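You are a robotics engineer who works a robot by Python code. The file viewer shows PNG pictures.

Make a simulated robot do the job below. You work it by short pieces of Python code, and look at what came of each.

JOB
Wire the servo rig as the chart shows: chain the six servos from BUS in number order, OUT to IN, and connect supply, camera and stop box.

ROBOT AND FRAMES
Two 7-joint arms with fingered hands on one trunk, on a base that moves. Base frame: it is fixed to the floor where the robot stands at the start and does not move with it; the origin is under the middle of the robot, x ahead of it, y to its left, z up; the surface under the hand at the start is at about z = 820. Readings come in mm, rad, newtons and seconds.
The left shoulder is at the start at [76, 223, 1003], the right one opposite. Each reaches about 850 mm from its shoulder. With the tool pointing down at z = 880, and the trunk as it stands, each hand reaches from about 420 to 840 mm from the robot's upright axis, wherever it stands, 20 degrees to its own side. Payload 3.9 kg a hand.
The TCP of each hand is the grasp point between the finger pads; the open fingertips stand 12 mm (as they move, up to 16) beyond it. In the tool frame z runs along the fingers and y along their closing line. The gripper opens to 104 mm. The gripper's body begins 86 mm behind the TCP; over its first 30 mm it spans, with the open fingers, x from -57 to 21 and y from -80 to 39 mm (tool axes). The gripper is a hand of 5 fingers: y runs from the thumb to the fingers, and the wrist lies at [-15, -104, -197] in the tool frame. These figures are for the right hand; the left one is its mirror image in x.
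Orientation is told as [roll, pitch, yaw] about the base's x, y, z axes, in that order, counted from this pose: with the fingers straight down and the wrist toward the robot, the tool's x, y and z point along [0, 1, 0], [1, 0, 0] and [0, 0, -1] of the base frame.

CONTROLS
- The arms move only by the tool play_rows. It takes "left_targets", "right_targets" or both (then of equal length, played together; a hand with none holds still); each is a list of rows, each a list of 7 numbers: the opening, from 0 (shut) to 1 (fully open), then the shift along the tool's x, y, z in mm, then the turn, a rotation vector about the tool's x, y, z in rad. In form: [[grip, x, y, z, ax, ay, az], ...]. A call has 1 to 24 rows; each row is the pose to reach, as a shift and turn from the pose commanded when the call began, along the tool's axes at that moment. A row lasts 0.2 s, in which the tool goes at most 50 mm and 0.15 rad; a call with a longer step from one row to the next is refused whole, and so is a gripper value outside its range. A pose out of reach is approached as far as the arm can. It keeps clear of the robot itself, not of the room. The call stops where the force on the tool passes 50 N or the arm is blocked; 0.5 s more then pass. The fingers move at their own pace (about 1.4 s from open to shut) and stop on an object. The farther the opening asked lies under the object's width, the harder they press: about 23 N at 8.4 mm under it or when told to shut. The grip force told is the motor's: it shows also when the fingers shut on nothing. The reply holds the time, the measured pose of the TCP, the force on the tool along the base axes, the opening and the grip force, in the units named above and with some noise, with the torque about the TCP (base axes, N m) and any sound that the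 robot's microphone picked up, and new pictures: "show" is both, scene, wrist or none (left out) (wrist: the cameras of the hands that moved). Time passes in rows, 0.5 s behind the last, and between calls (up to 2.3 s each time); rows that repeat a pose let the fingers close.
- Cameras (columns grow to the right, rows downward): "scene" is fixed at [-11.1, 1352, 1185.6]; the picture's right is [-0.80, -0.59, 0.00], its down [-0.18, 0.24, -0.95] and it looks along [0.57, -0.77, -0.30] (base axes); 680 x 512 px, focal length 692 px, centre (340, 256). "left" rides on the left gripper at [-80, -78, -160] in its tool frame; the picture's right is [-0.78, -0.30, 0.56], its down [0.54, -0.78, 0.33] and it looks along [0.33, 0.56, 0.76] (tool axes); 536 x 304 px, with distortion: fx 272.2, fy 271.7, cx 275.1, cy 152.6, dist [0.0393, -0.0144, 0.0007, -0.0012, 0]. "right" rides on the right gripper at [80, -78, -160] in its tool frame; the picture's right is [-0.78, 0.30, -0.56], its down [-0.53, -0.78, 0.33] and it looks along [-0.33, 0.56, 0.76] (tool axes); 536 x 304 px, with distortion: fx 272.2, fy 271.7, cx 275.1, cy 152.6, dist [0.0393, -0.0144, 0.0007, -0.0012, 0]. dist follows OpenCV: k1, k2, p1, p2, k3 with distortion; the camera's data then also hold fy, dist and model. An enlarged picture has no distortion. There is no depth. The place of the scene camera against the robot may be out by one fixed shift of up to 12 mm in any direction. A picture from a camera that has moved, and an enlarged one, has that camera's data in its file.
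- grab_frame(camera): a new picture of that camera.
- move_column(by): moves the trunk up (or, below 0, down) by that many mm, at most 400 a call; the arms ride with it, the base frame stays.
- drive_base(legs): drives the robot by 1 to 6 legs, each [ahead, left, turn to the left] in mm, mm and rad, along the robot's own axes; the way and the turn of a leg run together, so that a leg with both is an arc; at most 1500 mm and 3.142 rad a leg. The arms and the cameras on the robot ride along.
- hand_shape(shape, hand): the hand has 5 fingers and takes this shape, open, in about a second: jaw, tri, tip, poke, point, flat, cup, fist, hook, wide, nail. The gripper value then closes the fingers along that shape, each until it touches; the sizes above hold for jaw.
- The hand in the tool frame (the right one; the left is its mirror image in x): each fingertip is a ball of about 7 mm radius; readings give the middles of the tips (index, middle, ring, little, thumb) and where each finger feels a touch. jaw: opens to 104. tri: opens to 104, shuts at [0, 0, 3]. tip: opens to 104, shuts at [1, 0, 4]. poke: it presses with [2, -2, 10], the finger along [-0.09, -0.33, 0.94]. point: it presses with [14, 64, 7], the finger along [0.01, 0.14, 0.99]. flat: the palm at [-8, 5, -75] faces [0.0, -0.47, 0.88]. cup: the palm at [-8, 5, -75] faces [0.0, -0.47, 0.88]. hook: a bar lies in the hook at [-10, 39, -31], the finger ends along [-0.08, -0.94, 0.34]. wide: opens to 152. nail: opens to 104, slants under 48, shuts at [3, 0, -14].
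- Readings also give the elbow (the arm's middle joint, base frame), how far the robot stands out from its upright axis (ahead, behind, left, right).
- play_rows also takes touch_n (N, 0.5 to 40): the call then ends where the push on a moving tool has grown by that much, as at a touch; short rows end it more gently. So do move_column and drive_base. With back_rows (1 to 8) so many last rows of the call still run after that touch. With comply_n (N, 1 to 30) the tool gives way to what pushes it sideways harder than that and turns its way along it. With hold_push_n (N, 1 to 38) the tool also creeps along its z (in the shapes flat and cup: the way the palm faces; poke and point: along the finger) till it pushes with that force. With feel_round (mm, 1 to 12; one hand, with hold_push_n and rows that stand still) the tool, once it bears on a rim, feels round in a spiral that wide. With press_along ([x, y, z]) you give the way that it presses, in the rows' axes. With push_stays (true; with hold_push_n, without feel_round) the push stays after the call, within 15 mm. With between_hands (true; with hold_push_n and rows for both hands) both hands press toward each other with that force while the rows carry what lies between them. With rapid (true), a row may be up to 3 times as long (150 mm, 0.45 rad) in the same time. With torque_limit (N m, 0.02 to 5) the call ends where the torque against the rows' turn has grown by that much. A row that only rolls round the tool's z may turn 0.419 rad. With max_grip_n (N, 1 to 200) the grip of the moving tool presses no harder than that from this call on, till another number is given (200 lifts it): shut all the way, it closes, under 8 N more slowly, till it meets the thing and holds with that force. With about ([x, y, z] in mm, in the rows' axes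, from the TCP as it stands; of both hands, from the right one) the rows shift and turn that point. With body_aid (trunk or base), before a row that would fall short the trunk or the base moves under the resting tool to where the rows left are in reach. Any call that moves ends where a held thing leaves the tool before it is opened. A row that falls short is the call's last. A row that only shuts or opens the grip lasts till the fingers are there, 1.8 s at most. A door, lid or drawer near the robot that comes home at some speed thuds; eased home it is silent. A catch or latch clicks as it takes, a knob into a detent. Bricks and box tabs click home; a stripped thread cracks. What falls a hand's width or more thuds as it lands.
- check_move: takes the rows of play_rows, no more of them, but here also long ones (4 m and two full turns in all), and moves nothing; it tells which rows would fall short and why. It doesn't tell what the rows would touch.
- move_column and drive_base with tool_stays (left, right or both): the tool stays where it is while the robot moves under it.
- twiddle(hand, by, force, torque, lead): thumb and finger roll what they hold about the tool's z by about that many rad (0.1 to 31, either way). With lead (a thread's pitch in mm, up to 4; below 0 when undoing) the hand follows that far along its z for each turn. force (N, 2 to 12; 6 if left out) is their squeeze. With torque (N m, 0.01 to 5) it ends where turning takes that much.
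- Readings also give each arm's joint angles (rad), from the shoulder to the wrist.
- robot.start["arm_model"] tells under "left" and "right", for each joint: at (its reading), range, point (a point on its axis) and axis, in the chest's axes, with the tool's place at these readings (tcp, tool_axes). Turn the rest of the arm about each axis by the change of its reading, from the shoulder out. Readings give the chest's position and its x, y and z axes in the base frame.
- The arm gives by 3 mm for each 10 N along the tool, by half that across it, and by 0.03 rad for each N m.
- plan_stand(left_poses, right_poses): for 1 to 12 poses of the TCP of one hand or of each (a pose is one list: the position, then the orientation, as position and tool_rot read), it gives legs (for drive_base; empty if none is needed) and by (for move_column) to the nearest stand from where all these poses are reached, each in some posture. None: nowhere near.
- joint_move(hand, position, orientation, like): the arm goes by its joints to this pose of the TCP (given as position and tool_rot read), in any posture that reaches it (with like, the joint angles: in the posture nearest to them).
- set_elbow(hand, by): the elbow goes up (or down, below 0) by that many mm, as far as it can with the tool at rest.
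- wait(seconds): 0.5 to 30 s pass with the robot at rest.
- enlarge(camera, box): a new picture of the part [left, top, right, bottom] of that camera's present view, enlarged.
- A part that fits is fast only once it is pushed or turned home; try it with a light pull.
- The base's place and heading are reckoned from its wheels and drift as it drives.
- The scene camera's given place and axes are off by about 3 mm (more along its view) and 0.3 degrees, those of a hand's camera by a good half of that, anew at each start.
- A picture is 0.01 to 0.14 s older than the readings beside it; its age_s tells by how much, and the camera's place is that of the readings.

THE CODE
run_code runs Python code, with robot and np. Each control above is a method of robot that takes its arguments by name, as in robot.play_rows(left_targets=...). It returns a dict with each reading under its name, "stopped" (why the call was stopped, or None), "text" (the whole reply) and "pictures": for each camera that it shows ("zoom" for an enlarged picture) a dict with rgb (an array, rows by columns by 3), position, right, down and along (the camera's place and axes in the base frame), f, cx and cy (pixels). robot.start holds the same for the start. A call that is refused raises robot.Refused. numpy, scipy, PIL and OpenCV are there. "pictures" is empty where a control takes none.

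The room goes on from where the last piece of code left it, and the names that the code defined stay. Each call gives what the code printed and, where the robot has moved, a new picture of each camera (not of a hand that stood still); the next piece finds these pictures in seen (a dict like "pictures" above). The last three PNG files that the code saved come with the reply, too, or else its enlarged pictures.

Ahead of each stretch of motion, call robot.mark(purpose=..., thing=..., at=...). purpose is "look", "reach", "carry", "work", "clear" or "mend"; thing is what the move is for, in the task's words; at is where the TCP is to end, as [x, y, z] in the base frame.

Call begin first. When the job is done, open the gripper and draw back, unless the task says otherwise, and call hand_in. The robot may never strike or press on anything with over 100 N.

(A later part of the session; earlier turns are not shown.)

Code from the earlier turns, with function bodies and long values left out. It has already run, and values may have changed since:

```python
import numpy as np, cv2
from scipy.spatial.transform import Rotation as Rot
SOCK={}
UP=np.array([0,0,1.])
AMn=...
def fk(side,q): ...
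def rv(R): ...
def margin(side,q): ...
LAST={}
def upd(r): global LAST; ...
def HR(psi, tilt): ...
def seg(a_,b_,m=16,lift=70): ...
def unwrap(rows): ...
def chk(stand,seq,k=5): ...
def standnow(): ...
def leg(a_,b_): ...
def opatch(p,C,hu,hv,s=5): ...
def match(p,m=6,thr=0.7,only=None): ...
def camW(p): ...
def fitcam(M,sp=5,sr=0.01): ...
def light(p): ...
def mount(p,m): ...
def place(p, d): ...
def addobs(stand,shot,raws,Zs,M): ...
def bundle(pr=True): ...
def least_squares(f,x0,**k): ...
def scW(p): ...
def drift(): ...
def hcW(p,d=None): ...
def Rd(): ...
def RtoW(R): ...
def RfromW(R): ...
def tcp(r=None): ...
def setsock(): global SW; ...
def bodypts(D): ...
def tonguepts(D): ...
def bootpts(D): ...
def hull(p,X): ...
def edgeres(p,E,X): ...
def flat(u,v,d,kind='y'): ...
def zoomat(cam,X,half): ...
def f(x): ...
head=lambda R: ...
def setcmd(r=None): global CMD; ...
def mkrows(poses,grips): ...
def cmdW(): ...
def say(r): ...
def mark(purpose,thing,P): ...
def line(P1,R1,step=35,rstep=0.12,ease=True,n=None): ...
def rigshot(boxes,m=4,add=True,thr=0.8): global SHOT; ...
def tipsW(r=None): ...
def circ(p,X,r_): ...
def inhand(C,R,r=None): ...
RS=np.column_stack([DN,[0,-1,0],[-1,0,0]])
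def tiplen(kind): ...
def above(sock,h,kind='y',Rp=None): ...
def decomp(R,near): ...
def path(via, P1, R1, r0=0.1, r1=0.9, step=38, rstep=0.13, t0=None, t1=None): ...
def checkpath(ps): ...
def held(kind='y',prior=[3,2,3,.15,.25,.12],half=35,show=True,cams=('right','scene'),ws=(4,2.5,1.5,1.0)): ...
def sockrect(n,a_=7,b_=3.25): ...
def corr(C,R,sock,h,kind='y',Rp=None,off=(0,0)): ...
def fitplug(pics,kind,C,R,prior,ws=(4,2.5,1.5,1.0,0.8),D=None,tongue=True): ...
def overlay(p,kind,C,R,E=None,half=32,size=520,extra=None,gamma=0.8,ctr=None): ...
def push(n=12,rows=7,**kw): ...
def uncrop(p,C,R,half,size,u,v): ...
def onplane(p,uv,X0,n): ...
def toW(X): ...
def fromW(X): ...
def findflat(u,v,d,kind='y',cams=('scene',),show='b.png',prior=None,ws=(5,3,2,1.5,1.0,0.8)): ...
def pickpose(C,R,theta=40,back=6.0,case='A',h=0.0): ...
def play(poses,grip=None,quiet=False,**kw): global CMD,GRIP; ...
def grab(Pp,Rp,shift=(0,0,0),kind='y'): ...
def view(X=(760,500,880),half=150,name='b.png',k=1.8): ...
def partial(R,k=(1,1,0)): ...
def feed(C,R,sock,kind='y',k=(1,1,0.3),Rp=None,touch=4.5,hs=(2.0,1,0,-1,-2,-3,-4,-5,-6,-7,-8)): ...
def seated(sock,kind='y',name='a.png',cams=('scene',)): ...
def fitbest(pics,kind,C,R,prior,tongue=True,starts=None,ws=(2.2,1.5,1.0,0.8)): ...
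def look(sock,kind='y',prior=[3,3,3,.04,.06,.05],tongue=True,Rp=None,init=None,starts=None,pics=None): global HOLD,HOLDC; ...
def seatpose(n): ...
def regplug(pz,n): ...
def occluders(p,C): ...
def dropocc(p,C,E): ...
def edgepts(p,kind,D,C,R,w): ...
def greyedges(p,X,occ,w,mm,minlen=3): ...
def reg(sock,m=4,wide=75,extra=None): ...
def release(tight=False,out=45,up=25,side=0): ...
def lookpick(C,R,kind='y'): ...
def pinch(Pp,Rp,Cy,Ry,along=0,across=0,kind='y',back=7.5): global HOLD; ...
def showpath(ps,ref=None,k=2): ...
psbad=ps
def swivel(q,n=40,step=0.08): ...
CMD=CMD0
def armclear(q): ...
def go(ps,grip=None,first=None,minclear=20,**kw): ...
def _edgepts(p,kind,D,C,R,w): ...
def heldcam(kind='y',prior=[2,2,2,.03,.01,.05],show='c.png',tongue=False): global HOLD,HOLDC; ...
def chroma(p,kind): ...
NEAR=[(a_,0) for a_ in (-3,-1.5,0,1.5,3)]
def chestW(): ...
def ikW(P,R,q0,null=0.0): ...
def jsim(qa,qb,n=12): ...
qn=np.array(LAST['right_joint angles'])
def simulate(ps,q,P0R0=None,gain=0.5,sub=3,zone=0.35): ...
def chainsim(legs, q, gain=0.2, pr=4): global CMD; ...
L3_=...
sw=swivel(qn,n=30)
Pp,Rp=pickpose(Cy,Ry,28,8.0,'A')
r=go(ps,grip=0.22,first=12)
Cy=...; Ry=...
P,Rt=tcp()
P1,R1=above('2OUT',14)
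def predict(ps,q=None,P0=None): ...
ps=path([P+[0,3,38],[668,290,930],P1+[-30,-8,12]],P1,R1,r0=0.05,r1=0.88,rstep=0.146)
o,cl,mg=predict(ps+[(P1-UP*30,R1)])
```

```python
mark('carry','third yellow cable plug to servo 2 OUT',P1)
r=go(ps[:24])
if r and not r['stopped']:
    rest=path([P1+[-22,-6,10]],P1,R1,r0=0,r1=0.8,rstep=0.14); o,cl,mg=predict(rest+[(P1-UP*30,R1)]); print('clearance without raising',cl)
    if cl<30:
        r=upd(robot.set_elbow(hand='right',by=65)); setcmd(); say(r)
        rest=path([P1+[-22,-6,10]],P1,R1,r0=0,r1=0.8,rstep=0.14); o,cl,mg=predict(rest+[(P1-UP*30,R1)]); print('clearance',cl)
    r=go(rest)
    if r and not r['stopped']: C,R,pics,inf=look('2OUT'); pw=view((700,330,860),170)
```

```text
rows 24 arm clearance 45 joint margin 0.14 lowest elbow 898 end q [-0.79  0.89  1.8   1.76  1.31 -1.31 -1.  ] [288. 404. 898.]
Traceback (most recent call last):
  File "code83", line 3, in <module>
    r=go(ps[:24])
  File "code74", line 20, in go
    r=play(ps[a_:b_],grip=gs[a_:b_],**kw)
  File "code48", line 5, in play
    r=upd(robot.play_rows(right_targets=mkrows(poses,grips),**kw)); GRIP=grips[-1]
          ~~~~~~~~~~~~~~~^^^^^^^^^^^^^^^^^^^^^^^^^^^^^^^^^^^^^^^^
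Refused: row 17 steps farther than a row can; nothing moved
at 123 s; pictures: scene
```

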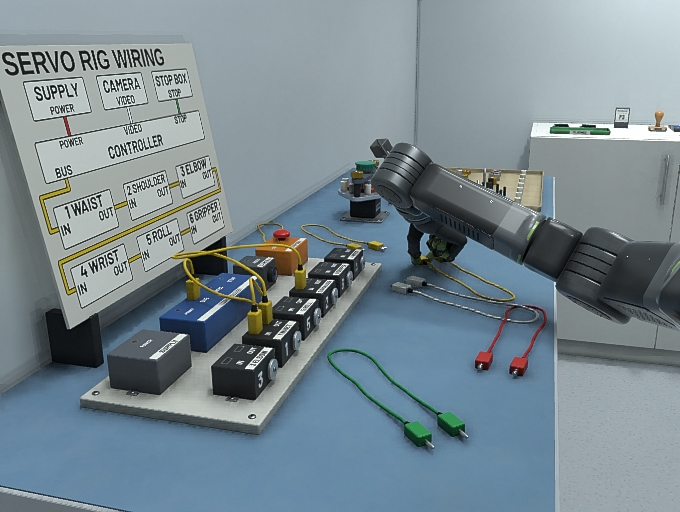

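```python
import inspect
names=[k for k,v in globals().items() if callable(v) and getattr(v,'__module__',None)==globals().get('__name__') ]
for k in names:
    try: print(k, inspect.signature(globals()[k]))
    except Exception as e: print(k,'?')
P,Rt=tcp(); print(P, decomp(Rt,80))
```

```text
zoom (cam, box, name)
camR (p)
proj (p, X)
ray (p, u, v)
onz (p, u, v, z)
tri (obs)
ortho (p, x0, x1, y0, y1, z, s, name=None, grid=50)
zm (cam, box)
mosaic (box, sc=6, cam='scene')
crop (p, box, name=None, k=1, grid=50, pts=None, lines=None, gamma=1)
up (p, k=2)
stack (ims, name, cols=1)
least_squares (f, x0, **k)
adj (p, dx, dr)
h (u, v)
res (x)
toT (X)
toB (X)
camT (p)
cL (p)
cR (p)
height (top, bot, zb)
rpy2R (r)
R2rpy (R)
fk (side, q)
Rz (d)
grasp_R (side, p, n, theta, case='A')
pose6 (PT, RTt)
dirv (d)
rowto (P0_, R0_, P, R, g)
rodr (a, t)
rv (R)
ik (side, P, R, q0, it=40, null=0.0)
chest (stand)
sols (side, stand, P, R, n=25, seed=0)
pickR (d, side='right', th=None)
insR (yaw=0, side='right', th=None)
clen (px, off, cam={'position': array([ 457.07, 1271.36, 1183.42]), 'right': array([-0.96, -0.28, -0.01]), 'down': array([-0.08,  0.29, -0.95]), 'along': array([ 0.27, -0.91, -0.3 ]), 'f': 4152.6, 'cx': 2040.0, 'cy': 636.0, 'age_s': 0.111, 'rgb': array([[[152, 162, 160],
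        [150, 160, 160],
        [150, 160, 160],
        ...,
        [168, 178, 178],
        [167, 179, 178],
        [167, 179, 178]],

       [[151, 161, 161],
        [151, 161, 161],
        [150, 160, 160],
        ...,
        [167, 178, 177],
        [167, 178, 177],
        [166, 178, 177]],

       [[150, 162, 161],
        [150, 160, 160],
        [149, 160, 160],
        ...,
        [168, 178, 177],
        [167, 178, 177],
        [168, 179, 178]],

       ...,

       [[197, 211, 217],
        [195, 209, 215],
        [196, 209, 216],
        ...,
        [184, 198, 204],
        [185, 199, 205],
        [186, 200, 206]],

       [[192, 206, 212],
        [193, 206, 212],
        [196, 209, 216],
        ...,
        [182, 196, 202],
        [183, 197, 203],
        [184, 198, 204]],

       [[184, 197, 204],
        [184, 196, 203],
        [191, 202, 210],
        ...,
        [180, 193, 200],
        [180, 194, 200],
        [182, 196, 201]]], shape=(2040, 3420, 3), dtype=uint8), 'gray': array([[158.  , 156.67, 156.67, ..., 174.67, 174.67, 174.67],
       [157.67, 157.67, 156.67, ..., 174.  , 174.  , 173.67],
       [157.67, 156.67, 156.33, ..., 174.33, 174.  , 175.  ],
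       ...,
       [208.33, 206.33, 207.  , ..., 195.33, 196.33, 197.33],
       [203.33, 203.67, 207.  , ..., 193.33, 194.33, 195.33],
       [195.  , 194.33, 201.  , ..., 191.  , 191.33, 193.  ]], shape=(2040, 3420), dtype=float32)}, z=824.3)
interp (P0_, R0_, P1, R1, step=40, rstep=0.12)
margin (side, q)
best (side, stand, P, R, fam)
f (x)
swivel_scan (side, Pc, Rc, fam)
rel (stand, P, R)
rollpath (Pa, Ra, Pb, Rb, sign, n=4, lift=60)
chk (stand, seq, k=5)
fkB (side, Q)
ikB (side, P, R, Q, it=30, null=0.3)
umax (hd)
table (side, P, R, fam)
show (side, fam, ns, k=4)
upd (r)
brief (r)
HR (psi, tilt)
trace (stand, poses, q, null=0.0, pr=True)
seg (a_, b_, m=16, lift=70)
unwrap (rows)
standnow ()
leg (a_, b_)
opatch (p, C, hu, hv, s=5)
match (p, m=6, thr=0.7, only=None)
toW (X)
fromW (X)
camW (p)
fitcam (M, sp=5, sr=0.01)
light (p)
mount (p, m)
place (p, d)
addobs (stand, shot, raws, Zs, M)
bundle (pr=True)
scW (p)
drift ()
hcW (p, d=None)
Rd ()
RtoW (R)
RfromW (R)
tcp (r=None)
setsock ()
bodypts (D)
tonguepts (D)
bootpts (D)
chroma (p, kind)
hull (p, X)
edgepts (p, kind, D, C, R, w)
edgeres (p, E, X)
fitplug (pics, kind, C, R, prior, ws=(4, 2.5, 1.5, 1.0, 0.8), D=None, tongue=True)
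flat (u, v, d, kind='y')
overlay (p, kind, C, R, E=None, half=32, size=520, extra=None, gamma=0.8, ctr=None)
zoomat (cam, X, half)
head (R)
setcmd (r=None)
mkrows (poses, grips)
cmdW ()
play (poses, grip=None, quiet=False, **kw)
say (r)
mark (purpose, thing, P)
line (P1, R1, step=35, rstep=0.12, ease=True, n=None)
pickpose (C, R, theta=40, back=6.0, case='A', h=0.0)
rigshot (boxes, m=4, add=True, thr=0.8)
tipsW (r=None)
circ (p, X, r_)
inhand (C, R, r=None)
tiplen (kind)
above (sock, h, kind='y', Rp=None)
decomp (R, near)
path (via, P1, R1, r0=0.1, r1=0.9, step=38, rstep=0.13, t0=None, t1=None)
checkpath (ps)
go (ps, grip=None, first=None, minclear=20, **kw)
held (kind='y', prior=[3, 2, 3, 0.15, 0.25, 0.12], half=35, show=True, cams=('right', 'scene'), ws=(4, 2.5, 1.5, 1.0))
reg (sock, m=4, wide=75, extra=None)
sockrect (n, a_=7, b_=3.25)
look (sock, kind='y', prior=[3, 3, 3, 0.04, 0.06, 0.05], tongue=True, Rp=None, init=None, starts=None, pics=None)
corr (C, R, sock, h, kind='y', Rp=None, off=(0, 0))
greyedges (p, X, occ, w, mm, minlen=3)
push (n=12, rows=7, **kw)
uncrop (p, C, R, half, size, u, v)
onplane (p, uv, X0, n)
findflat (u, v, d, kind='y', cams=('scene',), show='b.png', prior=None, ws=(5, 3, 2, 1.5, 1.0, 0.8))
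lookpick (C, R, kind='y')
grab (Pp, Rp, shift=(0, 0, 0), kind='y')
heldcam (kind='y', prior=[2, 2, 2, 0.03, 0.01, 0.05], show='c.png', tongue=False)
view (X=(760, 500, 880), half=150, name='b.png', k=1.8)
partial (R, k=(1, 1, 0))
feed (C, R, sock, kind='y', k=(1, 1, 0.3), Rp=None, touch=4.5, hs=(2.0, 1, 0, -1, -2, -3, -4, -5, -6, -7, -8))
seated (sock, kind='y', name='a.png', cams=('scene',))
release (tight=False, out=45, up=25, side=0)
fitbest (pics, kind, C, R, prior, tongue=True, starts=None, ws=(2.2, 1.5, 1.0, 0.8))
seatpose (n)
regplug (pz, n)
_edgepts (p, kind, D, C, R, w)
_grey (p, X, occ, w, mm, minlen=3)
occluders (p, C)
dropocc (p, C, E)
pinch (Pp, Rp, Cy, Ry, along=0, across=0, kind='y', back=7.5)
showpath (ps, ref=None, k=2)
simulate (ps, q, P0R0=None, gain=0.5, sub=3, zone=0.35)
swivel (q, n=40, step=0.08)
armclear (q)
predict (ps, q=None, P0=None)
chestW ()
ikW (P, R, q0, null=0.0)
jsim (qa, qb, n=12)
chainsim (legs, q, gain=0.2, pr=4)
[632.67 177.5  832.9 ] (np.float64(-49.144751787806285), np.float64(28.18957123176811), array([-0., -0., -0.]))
at 123 s; pictures: none, as the robot has not moved
```

```python
P,Rt=tcp(); P1,R1=above('2OUT',14); print(P1,decomp(R1,80))
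ps=path([P+[0,3,38],[668,290,930],P1+[-30,-8,12]],P1,R1,r0=.05,r1=.88,rstep=.13)
print(len(ps)); showpath(ps)
```

```text
[745.71 430.66 911.19] (np.float64(180.05698353658136), np.float64(-61.50803060869447), array([ 0.,  0., -0.]))
36
36 every row is in reach
[633. 180. 867.] [-42.  25.] cam [ 688.  236. 1046.] wrist [ 629.  323. 1039.] 
[634. 186. 882.] [-28.  20.] cam [ 689.  245. 1060.] wrist [ 611.  316. 1062.] 
[637. 197. 895.] [-14.  14.] cam [ 693.  264. 1070.] wrist [ 601.  314. 1082.] 
[641. 211. 904.] [-1.  9.] cam [ 696.  288. 1075.] wrist [ 596.  315. 1096.] 
[646. 226. 913.] [13.  4.] cam [ 696.  318. 1078.] wrist [ 595.  321. 1108.] 
[652. 242. 920.] [27. -2.] cam [ 691.  350. 1077.] wrist [ 596.  330. 1117.] 
[657. 256. 925.] [41. -7.] cam [ 681.  380. 1074.] wrist [ 596.  341. 1122.] 
[662. 271. 928.] [ 54. -12.] cam [ 664.  408. 1067.] wrist [ 593.  354. 1124.] 
[666. 285. 930.] [ 68. -18.] cam [ 640.  429. 1058.] wrist [ 587.  366. 1122.] 
[670. 297. 930.] [ 82. -23.] cam [ 612.  443. 1046.] wrist [ 576.  375. 1117.] 
[674. 311. 930.] [ 95. -28.] cam [ 583.  449. 1033.] wrist [ 563.  381. 1110.] 
[678. 327. 930.] [109. -34.] cam [ 553.  448. 1018.] wrist [ 548.  384. 1102.] 
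[682. 343. 929.] [123. -39.] cam [ 529.  438. 1003.] wrist [ 534.  382. 1092.] 
[686. 361. 929.] [137. -44.] cam [510. 421. 987.] wrist [ 522.  373. 1080.] 
[691. 379. 928.] [150. -50.] cam [502. 398. 970.] wrist [ 518.  359. 1066.] 
[698. 398. 926.] [164. -55.] cam [506. 373. 952.] wrist [ 522.  341. 1052.] 
[709. 416. 925.] [177. -60.] cam [526. 347. 934.] wrist [ 540.  320. 1035.] 
[746. 431. 911.] [180. -62.] cam [567. 352. 917.] wrist [ 580.  327. 1019.]
at 123 s; pictures: scene
```

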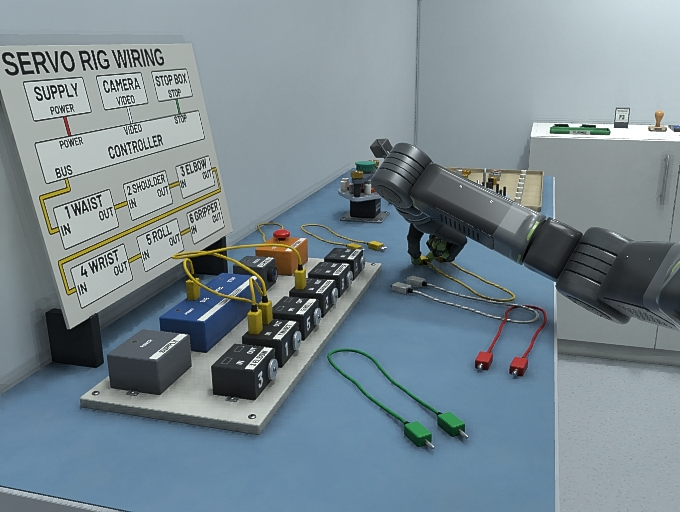

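```python
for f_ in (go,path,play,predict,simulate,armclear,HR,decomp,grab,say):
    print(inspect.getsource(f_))
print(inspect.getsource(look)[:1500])
print(predict(ps))
```

```text
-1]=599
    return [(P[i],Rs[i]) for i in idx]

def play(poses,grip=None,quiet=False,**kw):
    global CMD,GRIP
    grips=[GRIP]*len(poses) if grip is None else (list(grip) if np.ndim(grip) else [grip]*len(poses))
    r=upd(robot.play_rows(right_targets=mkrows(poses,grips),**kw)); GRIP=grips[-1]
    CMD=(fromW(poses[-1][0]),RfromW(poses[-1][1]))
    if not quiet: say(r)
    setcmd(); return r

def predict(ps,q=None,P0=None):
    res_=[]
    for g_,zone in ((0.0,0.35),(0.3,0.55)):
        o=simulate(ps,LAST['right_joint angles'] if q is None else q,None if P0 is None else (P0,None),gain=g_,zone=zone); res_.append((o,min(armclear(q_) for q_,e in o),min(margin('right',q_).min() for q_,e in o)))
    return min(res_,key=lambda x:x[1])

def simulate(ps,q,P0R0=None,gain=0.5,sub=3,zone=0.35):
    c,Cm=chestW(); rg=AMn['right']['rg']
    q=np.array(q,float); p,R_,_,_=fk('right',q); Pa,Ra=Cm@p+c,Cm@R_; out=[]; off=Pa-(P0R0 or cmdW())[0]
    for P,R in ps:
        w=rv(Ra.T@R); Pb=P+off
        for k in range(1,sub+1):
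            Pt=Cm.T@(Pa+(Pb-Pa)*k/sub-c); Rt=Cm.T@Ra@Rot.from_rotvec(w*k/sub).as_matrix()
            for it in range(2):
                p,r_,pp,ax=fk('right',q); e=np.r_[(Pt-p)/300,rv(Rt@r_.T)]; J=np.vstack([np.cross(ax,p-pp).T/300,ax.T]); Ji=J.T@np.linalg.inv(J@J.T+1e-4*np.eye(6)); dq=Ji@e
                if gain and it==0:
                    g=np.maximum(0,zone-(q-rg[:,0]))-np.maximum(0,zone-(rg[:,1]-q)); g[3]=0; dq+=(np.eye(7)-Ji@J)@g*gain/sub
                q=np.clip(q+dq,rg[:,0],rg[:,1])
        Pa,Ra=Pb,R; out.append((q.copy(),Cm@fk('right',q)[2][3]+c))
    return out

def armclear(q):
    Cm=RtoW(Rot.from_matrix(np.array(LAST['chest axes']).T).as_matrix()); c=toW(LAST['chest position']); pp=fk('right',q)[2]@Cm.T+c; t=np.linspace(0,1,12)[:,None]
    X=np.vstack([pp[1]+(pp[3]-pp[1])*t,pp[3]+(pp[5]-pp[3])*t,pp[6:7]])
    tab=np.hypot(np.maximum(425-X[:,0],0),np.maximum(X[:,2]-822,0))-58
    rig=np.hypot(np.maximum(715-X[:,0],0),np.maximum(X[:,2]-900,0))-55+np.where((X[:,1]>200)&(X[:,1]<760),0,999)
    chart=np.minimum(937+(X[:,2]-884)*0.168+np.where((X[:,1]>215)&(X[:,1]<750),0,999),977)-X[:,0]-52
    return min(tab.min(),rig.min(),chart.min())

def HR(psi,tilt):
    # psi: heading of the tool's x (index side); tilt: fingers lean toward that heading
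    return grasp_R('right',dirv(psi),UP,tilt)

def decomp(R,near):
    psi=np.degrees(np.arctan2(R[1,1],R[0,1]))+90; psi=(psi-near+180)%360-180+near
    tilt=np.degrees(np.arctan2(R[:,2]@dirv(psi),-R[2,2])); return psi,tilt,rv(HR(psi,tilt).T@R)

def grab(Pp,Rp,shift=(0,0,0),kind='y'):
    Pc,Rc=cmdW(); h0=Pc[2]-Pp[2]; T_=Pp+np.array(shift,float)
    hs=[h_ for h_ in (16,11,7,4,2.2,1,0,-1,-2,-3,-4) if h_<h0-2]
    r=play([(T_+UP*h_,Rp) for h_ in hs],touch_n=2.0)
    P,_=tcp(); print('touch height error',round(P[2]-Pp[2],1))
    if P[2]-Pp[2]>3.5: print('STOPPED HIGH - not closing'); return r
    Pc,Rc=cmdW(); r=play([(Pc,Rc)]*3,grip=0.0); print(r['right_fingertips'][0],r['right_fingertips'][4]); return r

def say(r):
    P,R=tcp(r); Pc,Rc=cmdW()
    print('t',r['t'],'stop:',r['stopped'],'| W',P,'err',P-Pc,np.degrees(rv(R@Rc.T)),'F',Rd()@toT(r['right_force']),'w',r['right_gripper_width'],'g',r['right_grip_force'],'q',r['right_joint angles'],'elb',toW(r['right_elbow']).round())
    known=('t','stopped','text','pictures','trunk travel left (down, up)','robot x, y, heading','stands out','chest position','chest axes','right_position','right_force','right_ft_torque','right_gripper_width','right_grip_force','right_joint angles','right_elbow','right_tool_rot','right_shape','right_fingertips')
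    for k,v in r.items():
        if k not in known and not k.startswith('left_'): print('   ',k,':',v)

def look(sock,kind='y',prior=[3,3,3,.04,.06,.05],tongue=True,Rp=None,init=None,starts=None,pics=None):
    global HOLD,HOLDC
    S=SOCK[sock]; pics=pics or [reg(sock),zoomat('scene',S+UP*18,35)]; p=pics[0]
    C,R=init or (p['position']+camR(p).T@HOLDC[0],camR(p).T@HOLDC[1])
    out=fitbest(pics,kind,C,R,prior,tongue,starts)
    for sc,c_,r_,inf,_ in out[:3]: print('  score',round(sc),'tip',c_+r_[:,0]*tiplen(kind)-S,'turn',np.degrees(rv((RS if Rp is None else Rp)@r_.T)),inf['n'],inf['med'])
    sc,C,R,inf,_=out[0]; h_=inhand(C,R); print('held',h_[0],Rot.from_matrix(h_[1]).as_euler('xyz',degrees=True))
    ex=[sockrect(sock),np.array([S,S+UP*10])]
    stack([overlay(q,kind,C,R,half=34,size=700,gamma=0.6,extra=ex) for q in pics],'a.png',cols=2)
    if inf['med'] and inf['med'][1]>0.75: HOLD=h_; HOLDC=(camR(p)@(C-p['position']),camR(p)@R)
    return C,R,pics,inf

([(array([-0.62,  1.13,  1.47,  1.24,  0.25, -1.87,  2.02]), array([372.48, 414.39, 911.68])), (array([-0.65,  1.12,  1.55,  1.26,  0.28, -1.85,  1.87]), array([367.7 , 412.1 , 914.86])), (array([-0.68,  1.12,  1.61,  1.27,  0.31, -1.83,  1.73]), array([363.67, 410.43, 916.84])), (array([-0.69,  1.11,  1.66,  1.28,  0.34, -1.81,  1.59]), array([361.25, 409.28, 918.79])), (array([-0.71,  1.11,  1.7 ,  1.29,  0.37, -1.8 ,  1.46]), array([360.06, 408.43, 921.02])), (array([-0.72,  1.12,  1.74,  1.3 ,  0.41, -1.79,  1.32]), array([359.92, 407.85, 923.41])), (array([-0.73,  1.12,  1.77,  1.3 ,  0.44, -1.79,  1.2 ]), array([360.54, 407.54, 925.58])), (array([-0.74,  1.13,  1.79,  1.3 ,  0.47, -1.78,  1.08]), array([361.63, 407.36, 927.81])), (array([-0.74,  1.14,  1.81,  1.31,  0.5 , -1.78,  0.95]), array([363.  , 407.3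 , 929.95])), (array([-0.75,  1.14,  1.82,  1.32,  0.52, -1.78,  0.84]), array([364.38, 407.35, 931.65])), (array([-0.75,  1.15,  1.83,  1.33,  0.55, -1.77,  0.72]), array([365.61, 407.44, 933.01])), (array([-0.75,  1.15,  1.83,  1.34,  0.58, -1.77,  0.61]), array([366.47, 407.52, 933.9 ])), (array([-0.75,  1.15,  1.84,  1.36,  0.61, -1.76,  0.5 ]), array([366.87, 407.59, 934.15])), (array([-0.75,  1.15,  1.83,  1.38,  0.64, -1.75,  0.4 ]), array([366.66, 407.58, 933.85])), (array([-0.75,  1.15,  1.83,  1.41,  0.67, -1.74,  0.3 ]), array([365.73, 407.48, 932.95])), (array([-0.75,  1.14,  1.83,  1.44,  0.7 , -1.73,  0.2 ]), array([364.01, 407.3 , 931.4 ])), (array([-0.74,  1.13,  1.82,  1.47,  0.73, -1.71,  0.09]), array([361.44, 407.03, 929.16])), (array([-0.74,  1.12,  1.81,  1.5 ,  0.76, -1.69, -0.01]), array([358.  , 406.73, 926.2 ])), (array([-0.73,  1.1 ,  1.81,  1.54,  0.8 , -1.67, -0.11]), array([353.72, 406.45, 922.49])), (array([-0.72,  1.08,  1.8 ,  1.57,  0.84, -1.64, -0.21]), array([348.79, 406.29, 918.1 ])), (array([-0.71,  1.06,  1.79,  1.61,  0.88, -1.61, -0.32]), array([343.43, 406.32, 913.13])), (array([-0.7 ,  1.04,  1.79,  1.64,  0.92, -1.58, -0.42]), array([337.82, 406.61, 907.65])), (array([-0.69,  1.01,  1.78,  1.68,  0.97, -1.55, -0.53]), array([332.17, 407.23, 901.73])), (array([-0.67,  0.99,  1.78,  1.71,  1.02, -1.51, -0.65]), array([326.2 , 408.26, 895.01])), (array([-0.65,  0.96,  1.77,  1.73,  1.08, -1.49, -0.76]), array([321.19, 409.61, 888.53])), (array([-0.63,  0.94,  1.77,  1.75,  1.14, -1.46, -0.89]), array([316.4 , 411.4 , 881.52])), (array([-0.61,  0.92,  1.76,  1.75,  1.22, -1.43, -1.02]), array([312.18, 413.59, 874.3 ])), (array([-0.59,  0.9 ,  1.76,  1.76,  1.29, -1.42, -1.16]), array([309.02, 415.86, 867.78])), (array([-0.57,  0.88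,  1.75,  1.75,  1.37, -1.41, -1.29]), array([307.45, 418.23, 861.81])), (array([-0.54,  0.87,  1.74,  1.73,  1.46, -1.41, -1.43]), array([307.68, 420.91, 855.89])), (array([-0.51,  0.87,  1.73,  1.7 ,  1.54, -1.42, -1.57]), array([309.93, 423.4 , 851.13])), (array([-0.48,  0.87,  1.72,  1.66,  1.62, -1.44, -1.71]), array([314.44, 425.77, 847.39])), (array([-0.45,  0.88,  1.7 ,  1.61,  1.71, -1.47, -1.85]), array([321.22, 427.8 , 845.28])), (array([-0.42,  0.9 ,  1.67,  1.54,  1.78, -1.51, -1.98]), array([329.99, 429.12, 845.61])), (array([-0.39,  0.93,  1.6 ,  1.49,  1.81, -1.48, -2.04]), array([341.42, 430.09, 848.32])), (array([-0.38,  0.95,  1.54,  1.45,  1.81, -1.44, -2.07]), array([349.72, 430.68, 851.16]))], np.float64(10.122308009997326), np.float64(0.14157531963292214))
at 123 s; pictures: none, as the robot has not moved
```

```python
mark('carry','third yellow cable, plug to servo 2 OUT',P1)
PS=ps
r=play(PS[:13]); 
if r['stopped'] is None:
    o,cl,mg=predict(PS[13:26]); print('clear',cl,mg)
    if cl>25: r=play(PS[13:26])
o,cl,mg=predict(PS[26:]+[(P1-UP*30,R1)]); print('rest: clear',cl,mg,[e.round() for q,e in o[::3]])
```

```text
t 125.9 stop: None | W [650.81 251.14 922.7 ] err [-3.32  2.19  0.49] [ 0.04 -0.2   0.26] F [-0.09  0.04 -0.5 ] w 12.3 g 9.5 q [-0.798, 1.141, 1.836, 1.365, 0.644, -1.742, 0.525] elb [357. 411. 942.]
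    right_touch : [[0.8, 6.4, 3.9], None, None, None, [1.9, -8.8, 3.1]]
    right joints allow a turn about the tool's z of : [0.698, -1.396]
    stops so far : 2
clear 63.67456891284962 0.28173547675658495
t 129.2 stop: None | W [682.81 342.53 929.7 ] err [ 1.   -0.28  0.5 ] [ 0.06 -0.05 -0.22] F [-0.25 -0.65 -0.4 ] w 12.4 g 10.1 q [-0.759, 0.934, 1.805, 1.728, 1.203, -1.384, -0.855] elb [302. 407. 902.]
    right_touch : [[1.2, 7.1, 3.9], None, None, None, [1.2, -8.6, 2.9]]
    right joints allow a turn about the tool's z of : [4.887, -1.222]
    stops so far : 2
rest: clear 6.169620543112046 0.4386645544512472 [array([301., 409., 888.]), array([301., 418., 865.]), array([315., 425., 852.]), array([347., 428., 857.])]
at 129 s; pictures: scene, right
```

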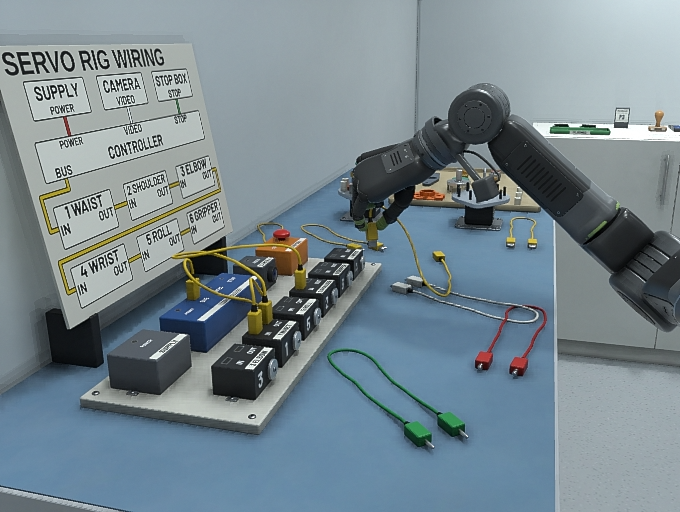

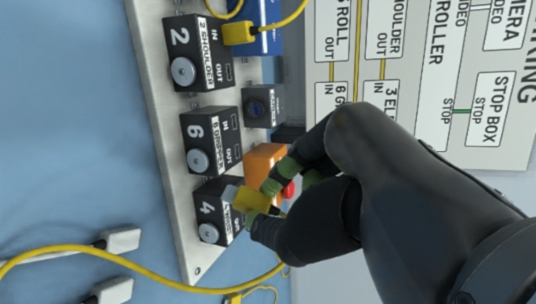

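```python
r=upd(robot.set_elbow(hand='right',by=65)); say(r); setcmd()
o,cl,mg=predict(PS[26:]+[(P1-UP*30,R1)]); print('rest: clear',cl,mg,[e.round() for q,e in o[::3]], o[-1][0])
if cl>=25 and mg>0.1:
    r=go(PS[26:])
    C,R,pics,inf=look('2OUT')
```

```text
t 130.5 stop: None | W [682.9  342.49 929.4 ] err [ 0.09 -0.04 -0.3 ] [ 0.18  0.04 -0.11] F [-0.83 -0.22 -0.1 ] w 12.3 g 10.4 q [-1.147, 0.866, 1.861, 1.731, 1.382, -1.117, -0.771] elb [259. 394. 972.]
    right_touch : [[1.4, 8.3, 4.4], None, None, None, [1.4, -8.0, 3.5]]
    stops so far : 2
rest: clear 19.024288184464424 0.12362308386109677 [array([262., 395., 941.]), array([276., 407., 891.]), array([299., 417., 868.]), array([334., 421., 870.])] [-0.49  0.92  1.49  1.44  1.91 -1.33 -2.16]
at 130 s; pictures: scene
```

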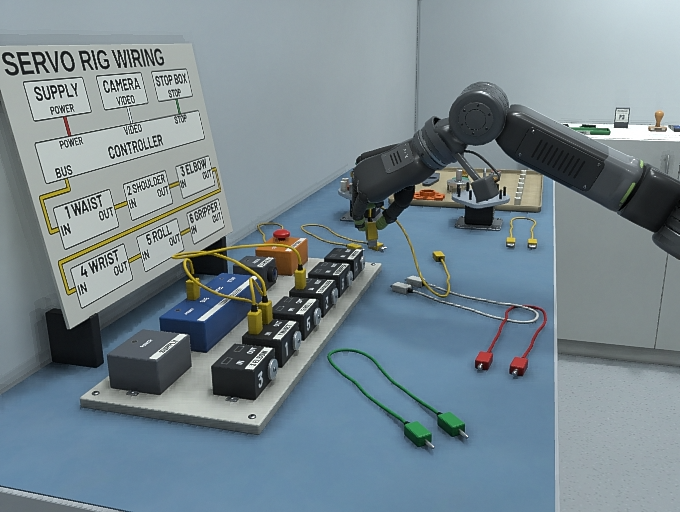

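```python
print(AMn['right']['rg'].T)
for g_,zone in ((0.0,0.35),(0.3,0.35),(0.3,0.55)):
    o=simulate(PS[26:]+[(P1-UP*30,R1)],LAST['right_joint angles'],gain=g_,zone=zone)
    print(g_,zone,[ (int(e[2]),int(armclear(q))) for q,e in o], o[-1][0])
sw=swivel(o[-1][0],n=14)
for sg in sw:
    for q,e,err in sw[sg][::2]: print(sg,q,e.round(),round(armclear(q)),round(margin('right',q).min(),2))
```

```text
[[-1.15 -0.4  -2.57  0.03 -2.86 -2.01 -3.  ]
 [ 2.97  2.57  2.57  2.51  2.86  2.01  3.  ]]
0.0 0.35 [(955, 136), (946, 130), (936, 122), (925, 113), (914, 104), (905, 93), (897, 82), (892, 71), (893, 60), (895, 54), (883, 41)] [-0.68  0.93  1.5   1.44  2.05 -1.22 -2.2 ]
0.3 0.35 [(946, 128), (930, 118), (917, 108), (905, 98), (896, 89), (888, 79), (883, 69), (879, 59), (880, 49), (883, 43), (871, 30)] [-0.59  0.92  1.49  1.44  1.98 -1.27 -2.18]
0.3 0.55 [(940, 124), (920, 109), (904, 97), (890, 85), (880, 74), (872, 64), (867, 54), (866, 45), (867, 36), (870, 30), (857, 19)] [-0.49  0.92  1.49  1.44  1.91 -1.33 -2.16]
1 [-0.44  0.91  1.49  1.44  1.86 -1.36 -2.14] [332. 430. 850.] 12 0.65
1 [-0.32  0.91  1.48  1.44  1.78 -1.43 -2.12] [345. 440. 837.] -2 0.57
1 [-0.21  0.9   1.48  1.44  1.7  -1.51 -2.11] [359. 451. 825.] -16 0.5
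1 [-0.1   0.89  1.48  1.44  1.62 -1.59 -2.11] [374. 463. 815.] -30 0.42
1 [ 0.02  0.89  1.47  1.44  1.53 -1.66 -2.1 ] [390. 475. 807.] -40 0.34
1 [ 0.13  0.88  1.47  1.44  1.45 -1.74 -2.11] [407. 488. 802.] -56 0.27
1 [ 0.24  0.87  1.48  1.44  1.37 -1.82 -2.12] [424. 501. 799.] -58 0.19
-1 [-0.55  0.92  1.49  1.44  1.95 -1.29 -2.17] [321. 421. 865.] 26 0.6
-1 [-0.66  0.92  1.5   1.44  2.04 -1.22 -2.2 ] [311. 413. 882.] 39 0.49
-1 [-0.77  0.93  1.51  1.44  2.13 -1.16 -2.24] [303. 406. 899.] 53 0.38
-1 [-0.88  0.93  1.51  1.44  2.22 -1.1  -2.28] [296. 401. 916.] 62 0.27
-1 [-0.99  0.94  1.52  1.44  2.31 -1.05 -2.33] [291. 396. 934.] 62 0.16
-1 [-1.09  0.94  1.53  1.44  2.41 -1.01 -2.39] [288. 393. 952.] 62 0.06
-1 [-1.15  0.94  1.54  1.44  2.48 -0.98 -2.42] [286. 392. 963.] 62 0.0
at 130 s; pictures: none, as the robot has not moved
```

```python
r=go(PS[26:])
print('clear now',armclear(np.array(LAST['right_joint angles'])))
C,R,pics,inf=look('2OUT')
```

```text
rows 10 arm clearance 30 joint margin 0.12 lowest elbow 866 end q [-0.52  0.96  1.56  1.44  1.9  -1.36 -2.1 ] [334. 421. 870.]
t 132.9 stop: None | W [746.57 429.74 909.4 ] err [ 0.87 -0.92 -1.79] [-0.4   0.14  0.1 ] F [-0.57 -0.1   0.  ] w 12.4 g 10.2 q [-0.567, 0.963, 1.564, 1.44, 1.937, -1.335, -2.11] elb [330. 420. 875.]
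    right_touch : [[1.1, 7.7, 4.4], None, None, None, [0.9, -8.3, 2.9]]
    right joints allow a turn about the tool's z of : [1.396, -1.745]
    stops so far : 2
clear now 34.675576008154806
reg ['t5OUT', 't2IN', 't2OUT', 's6IN', 't6IN', 't2OUT'] [0.68 3.06 0.37 3.57 0.97 2.52] 0.09
  score 142 tip [ 0.65  0.6  12.01] turn [ 0.93 -0.96  1.8 ] [74, 31, 35, 13] (0.07, 0.93)
  score 142 tip [ 0.78  0.7  11.93] turn [ 0.63 -0.81  2.73] [74, 31, 35, 13] (0.07, 0.93)
  score 142 tip [ 0.9   0.77 11.95] turn [ 0.46 -0.41  3.89] [74, 31, 35, 13] (0.06, 0.93)
held [ 4.85 -0.01  9.32] [-177.85  -27.66   -0.44]
at 133 s; pictures: scene, right, a.png
```

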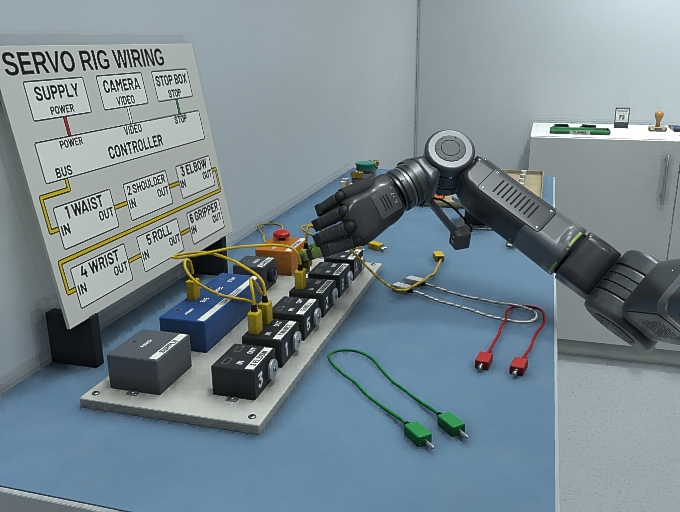

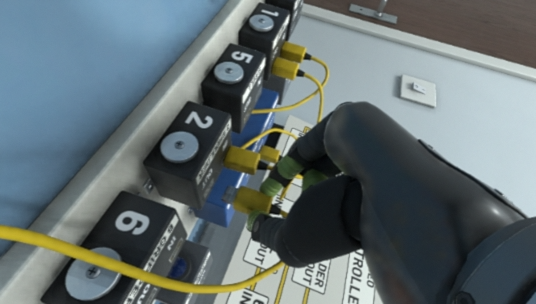

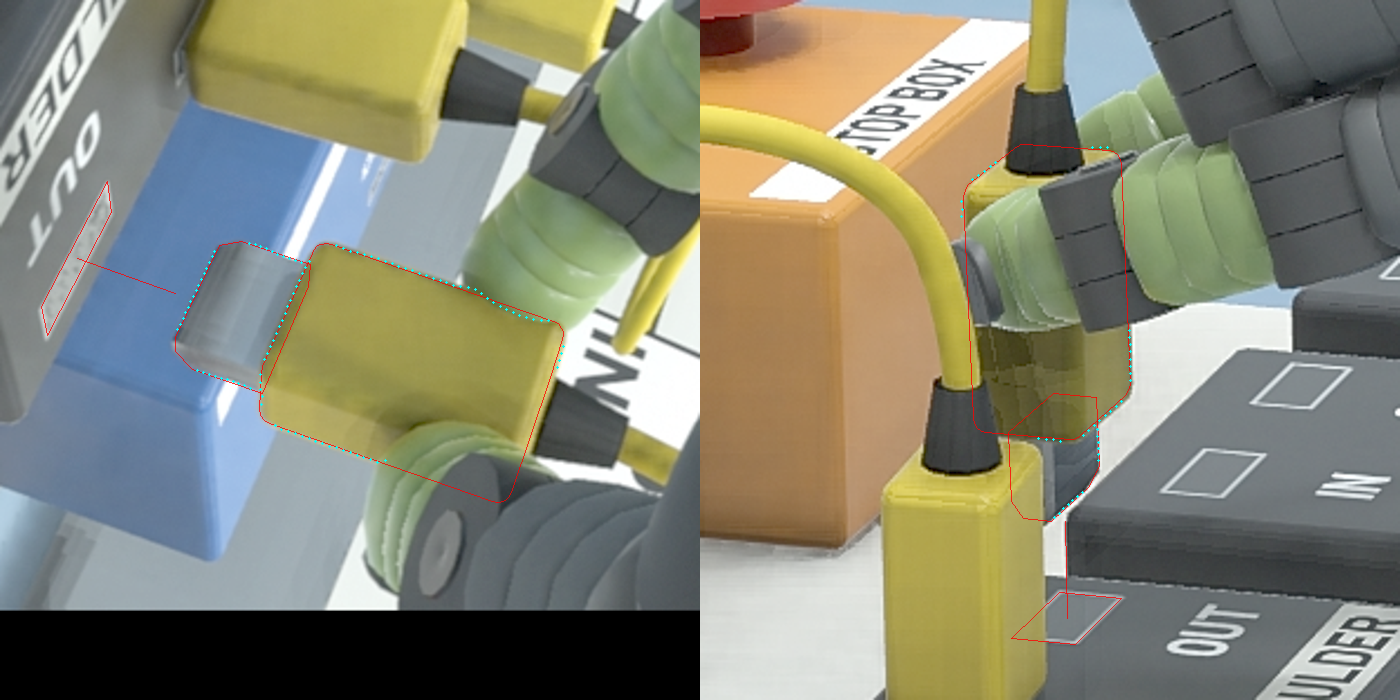

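```python
Pn,Rn=corr(C,R,'2OUT',2.8,Rp=partial(R,(1,1,.5)))
mark('work','third yellow cable, plug into servo 2 OUT',Pn-UP*11.8)
r=go(line(Pn,Rn,n=5))
C,R,pics,inf=look('2OUT',starts=NEAR)
```

```text
rows 5 arm clearance 30 joint margin 0.59 lowest elbow 868 end q [-0.55  0.95  1.54  1.43  1.96 -1.34 -2.16] [328. 420. 868.]
t 134.2 stop: None | W [745.01 428.72 901.1 ] err [-0.39  0.16  1.01] [-0.    0.17  0.02] F [-0.29 -0.21 -0.4 ] w 12.3 g 10.1 q [-0.541, 0.948, 1.539, 1.421, 1.957, -1.342, -2.157] elb [328. 425. 874.]
    right_touch : [[0.9, 7.4, 4.8], None, None, None, [-0.4, -8.8, 3.4]]
    right joints allow a turn about the tool's z of : [1.571, -1.571]
    stops so far : 2
reg ['t2OUT', 't6IN', 't6IN'] [ 1.75  2.12  0.92  1.12 -0.78  0.16] 0.03
  score 120 tip [ 1.49 -0.68  3.06] turn [-0.33  2.27  2.32] [74, 21, 34, 11] (0.1, 0.86)
  score 120 tip [ 1.55 -0.67  3.06] turn [-0.37  2.45  1.76] [74, 21, 34, 11] (0.09, 0.86)
  score 117 tip [ 1.53 -0.69  3.07] turn [-0.36  2.49  1.82] [74, 21, 33, 11] (0.09, 0.84)
held [ 5.02 -0.99 10.59] [-176.53  -30.12   -0.18]
at 134 s; pictures: scene, right, a.png
```

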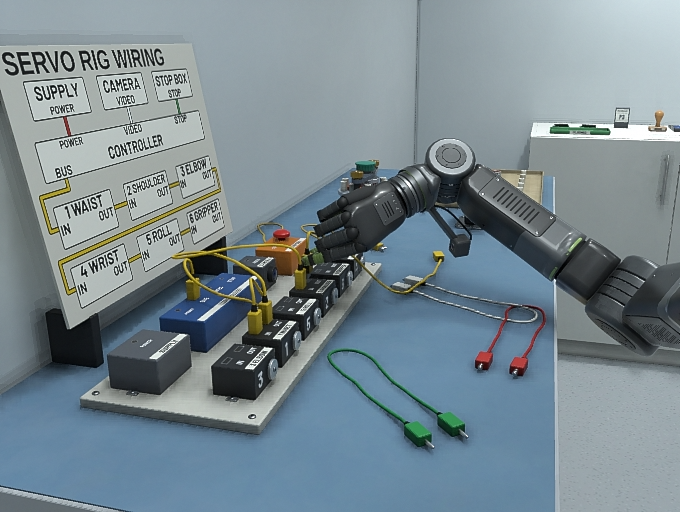

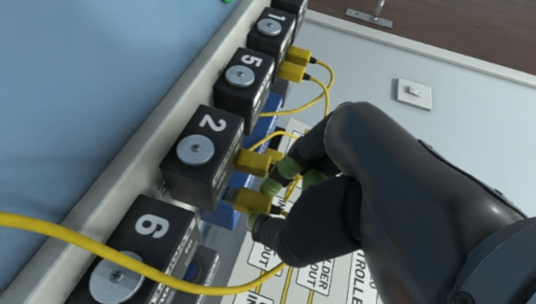

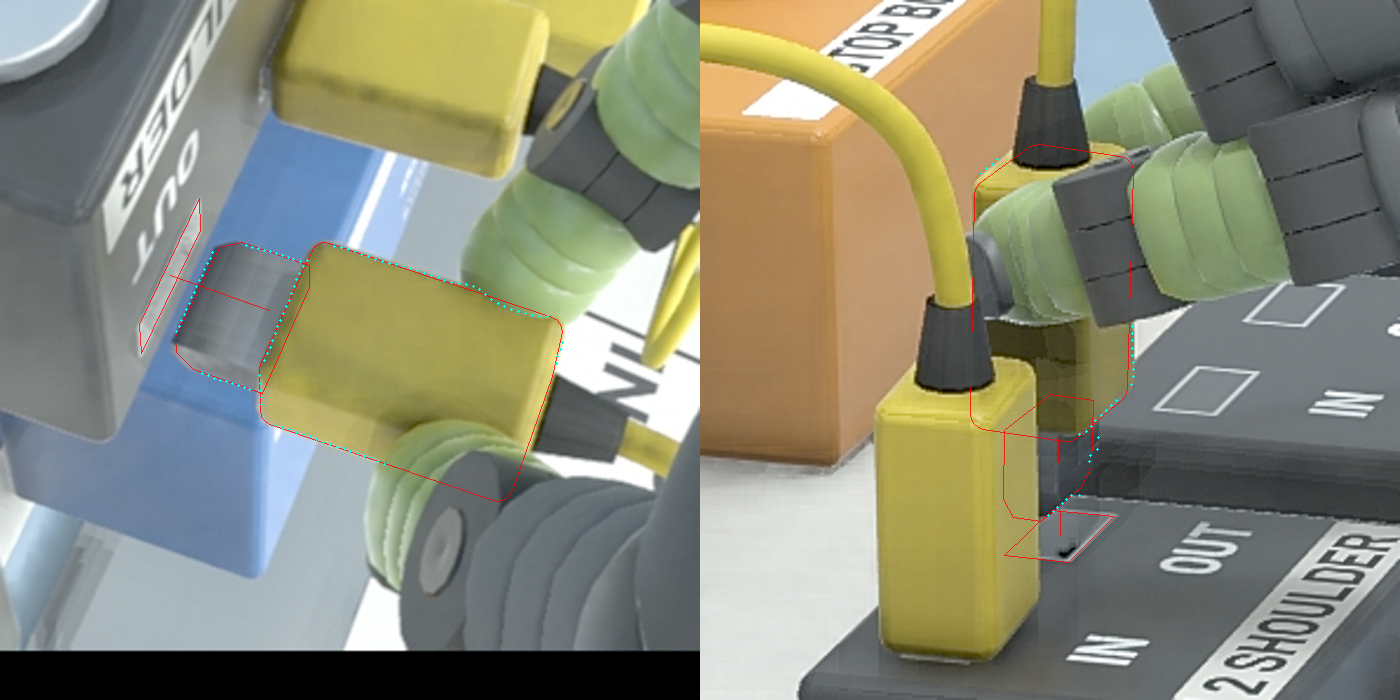

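```python
print(NEAR)
Pm,Rm=tcp()
Rh=Rot.from_euler('xyz',[-177.85,-27.66,-0.44],degrees=True).as_matrix(); Ch=np.array([4.85,-0.01,9.32])
C0,R0=Pm+Rm@Ch,Rm@Rh
print('by arm',C0+R0[:,0]*tiplen('y')-SOCK['2OUT'],np.degrees(rv(RS@R0.T)))
C,R,pics,inf=look('2OUT',prior=[2,2,2,.01,.008,.008],init=(C0,R0),starts=[(0,0)],pics=pics)
```

```text
[(-3, 0), (-1.5, 0), (0, 0), (1.5, 0), (3, 0)]
by arm [-0.49  0.17  3.79] [-0.01 -0.17  0.87]
  score 115 tip [ 0.54 -1.05  3.  ] turn [0.33 0.18 0.89] [74, 21, 35, 10] (0.1, 0.82)
held [10.46 -5.11  1.17] [ 91.39  -1.43 -61.97]
at 134 s; pictures: a.png
```

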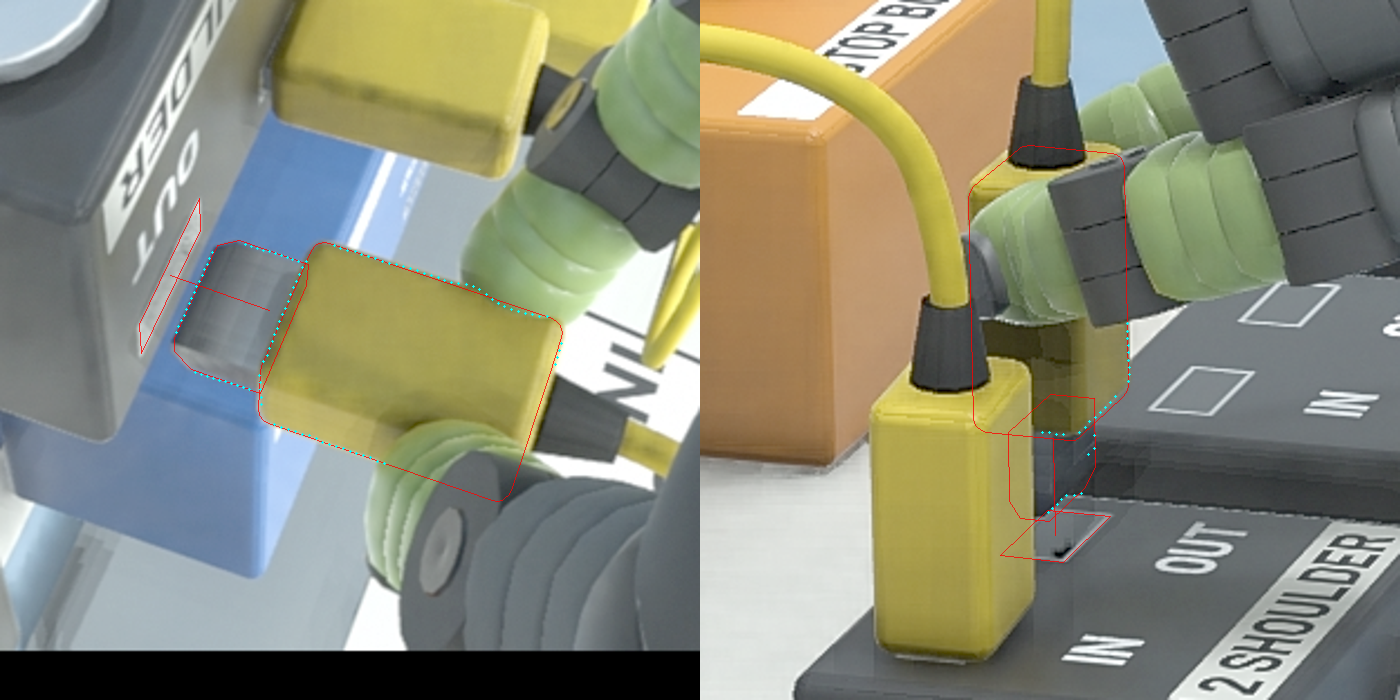

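```python
fs=[v for v in globals().values() if inspect.isfunction(v)]
def gnames(c):
    s=set(c.co_names)
    for k in c.co_consts:
        if inspect.iscode(k): s|=gnames(k)
    return s
used={}
for f_ in fs:
    for n in gnames(f_.__code__):
        if n in globals() and not inspect.isfunction(globals()[n]) and not inspect.ismodule(globals()[n]): used.setdefault(n,[]).append(f_.__name__)
print({k:v[:3] for k,v in used.items()})
```

```text
{'robot': ['zoom', 'zm', 'mosaic'], 'T': ['proj', 'ray', 'ortho'], 'x': ['least_squares', 'cL', 'cR'], 'Rot': ['adj', 'rpy2R', 'R2rpy'], 'names': ['res'], 'pts': ['res', 'bundle'], 'RT': ['toT', 'toB', 'pose6'], 'sol': ['cL', 'cR', 'bundle'], 'ST': ['height'], 'R0': ['rpy2R', 'R2rpy'], 'AMn': ['fk', 'ik', 'sols'], 'CH_R': ['chest', 'ikB', 'table'], 'CH_P': ['chest'], 'UP': ['pickR', 'rollpath', 'chk'], 'THETA': ['pickR', 'insR'], 'DN': ['insR', 'push'], 'c': ['splev'], 'allE': ['f'], 'K2': ['chk'], 'Pr': ['chk'], 'Rr': ['chk'], 'c_': ['ikB'], 'MIR': ['table'], 'cM': ['table'], 'SG': ['table', 'show'], 'cC': ['table'], 'TB': ['show'], 'LAST': ['upd', 'standnow', 'tcp'], 'PAT': ['match', 'bundle', 'setsock'], 'REF': ['match'], 'BIAS': ['toW', 'fromW', 'lookpick'], 'PIV': ['toW', 'fromW', 'place'], 'DR': ['camW'], 'OBS': ['addobs', 'bundle'], 'SCpx': ['bundle', 'setsock'], 'SADJ': ['bundle'], 'S0l': ['bundle'], 'BO': ['scW', 'drift', 'hcW'], 'STAND': ['drift', 'rigshot'], 'SOCK': ['setsock', 'above', 'reg'], 'SW': ['setsock'], 'S0': ['setsock'], '_sph': ['bodypts'], 'YHI': ['chroma'], 'ConvexHull': ['hull'], 'DIM': ['fitplug', 'flat', 'overlay'], 'ZT': ['flat'], 'CMD': ['setcmd', 'mkrows', 'cmdW'], 'GRIP': ['play', 'checkpath', 'go'], 'ZTOUCH': ['pickpose'], 'SHOT': ['rigshot'], 'RS': ['above', 'look', 'corr'], 'HOLD': ['above', 'held',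 'look'], 'PchipInterpolator': ['path'], 'SEATED': ['reg', 'seatpose', 'regplug'], 'HOLDC': ['look', 'heldcam']}
at 134 s; pictures: none, as the robot has not moved
```

```python
R0=np.array([[0,1,0],[1,0,0],[0,0,-1.]])
HOLD=inhand(C,R); print(HOLD[0],Rot.from_matrix(HOLD[1]).as_euler('xyz',degrees=True)); print(tcp()[0],decomp(tcp()[1],80),cmdW()[0],decomp(cmdW()[1],80))
C=C+[0,0.35,0]
d=feed(C,R,'2OUT',k=(.7,.7,.3))
view(SOCK['2OUT']+UP*15,40,k=1.5)
```

```text
[ 5.13 -1.12 10.45] [-177.65  -28.01   -0.83]
[745.01 428.72 901.1 ] (np.float64(181.0696902957585), np.float64(-62.16650036886074), array([-0.  ,  0.  ,  0.01])) [745.01 428.72 901.1 ] (np.float64(181.0696902957585), np.float64(-62.16650036886074), array([-0.  ,  0.  ,  0.01]))
t 137.0 stop: stopped in row 11 (right hand): the force on the tool changed by as much as was asked; the commanded pose now lies on the row's line, as far along as the tool got | W [742.15 429.91 894.3 ] err [-2.41  0.68  4.19] [ 0.17 -0.18 -0.15] F [0.12 0.6  1.9 ] w 10.6 g 22.9 q [-0.529, 0.932, 1.522, 1.426, 1.958, -1.339, -2.162] elb [323. 423. 865.]
    right_touch : [[1.4, 7.7, 4.5], None, None, None, [-0.2, -8.2, 2.8]]
    right joints allow a turn about the tool's z of : [1.571, -1.571]
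    stops so far : 2
    stopped in row 11 (right hand) : the force on the tool changed by as much as was asked; the commanded pose now lies on the row's line, as far along as the tool got
depth by arm -3.8
at 137 s; pictures: scene, right, b.png
```

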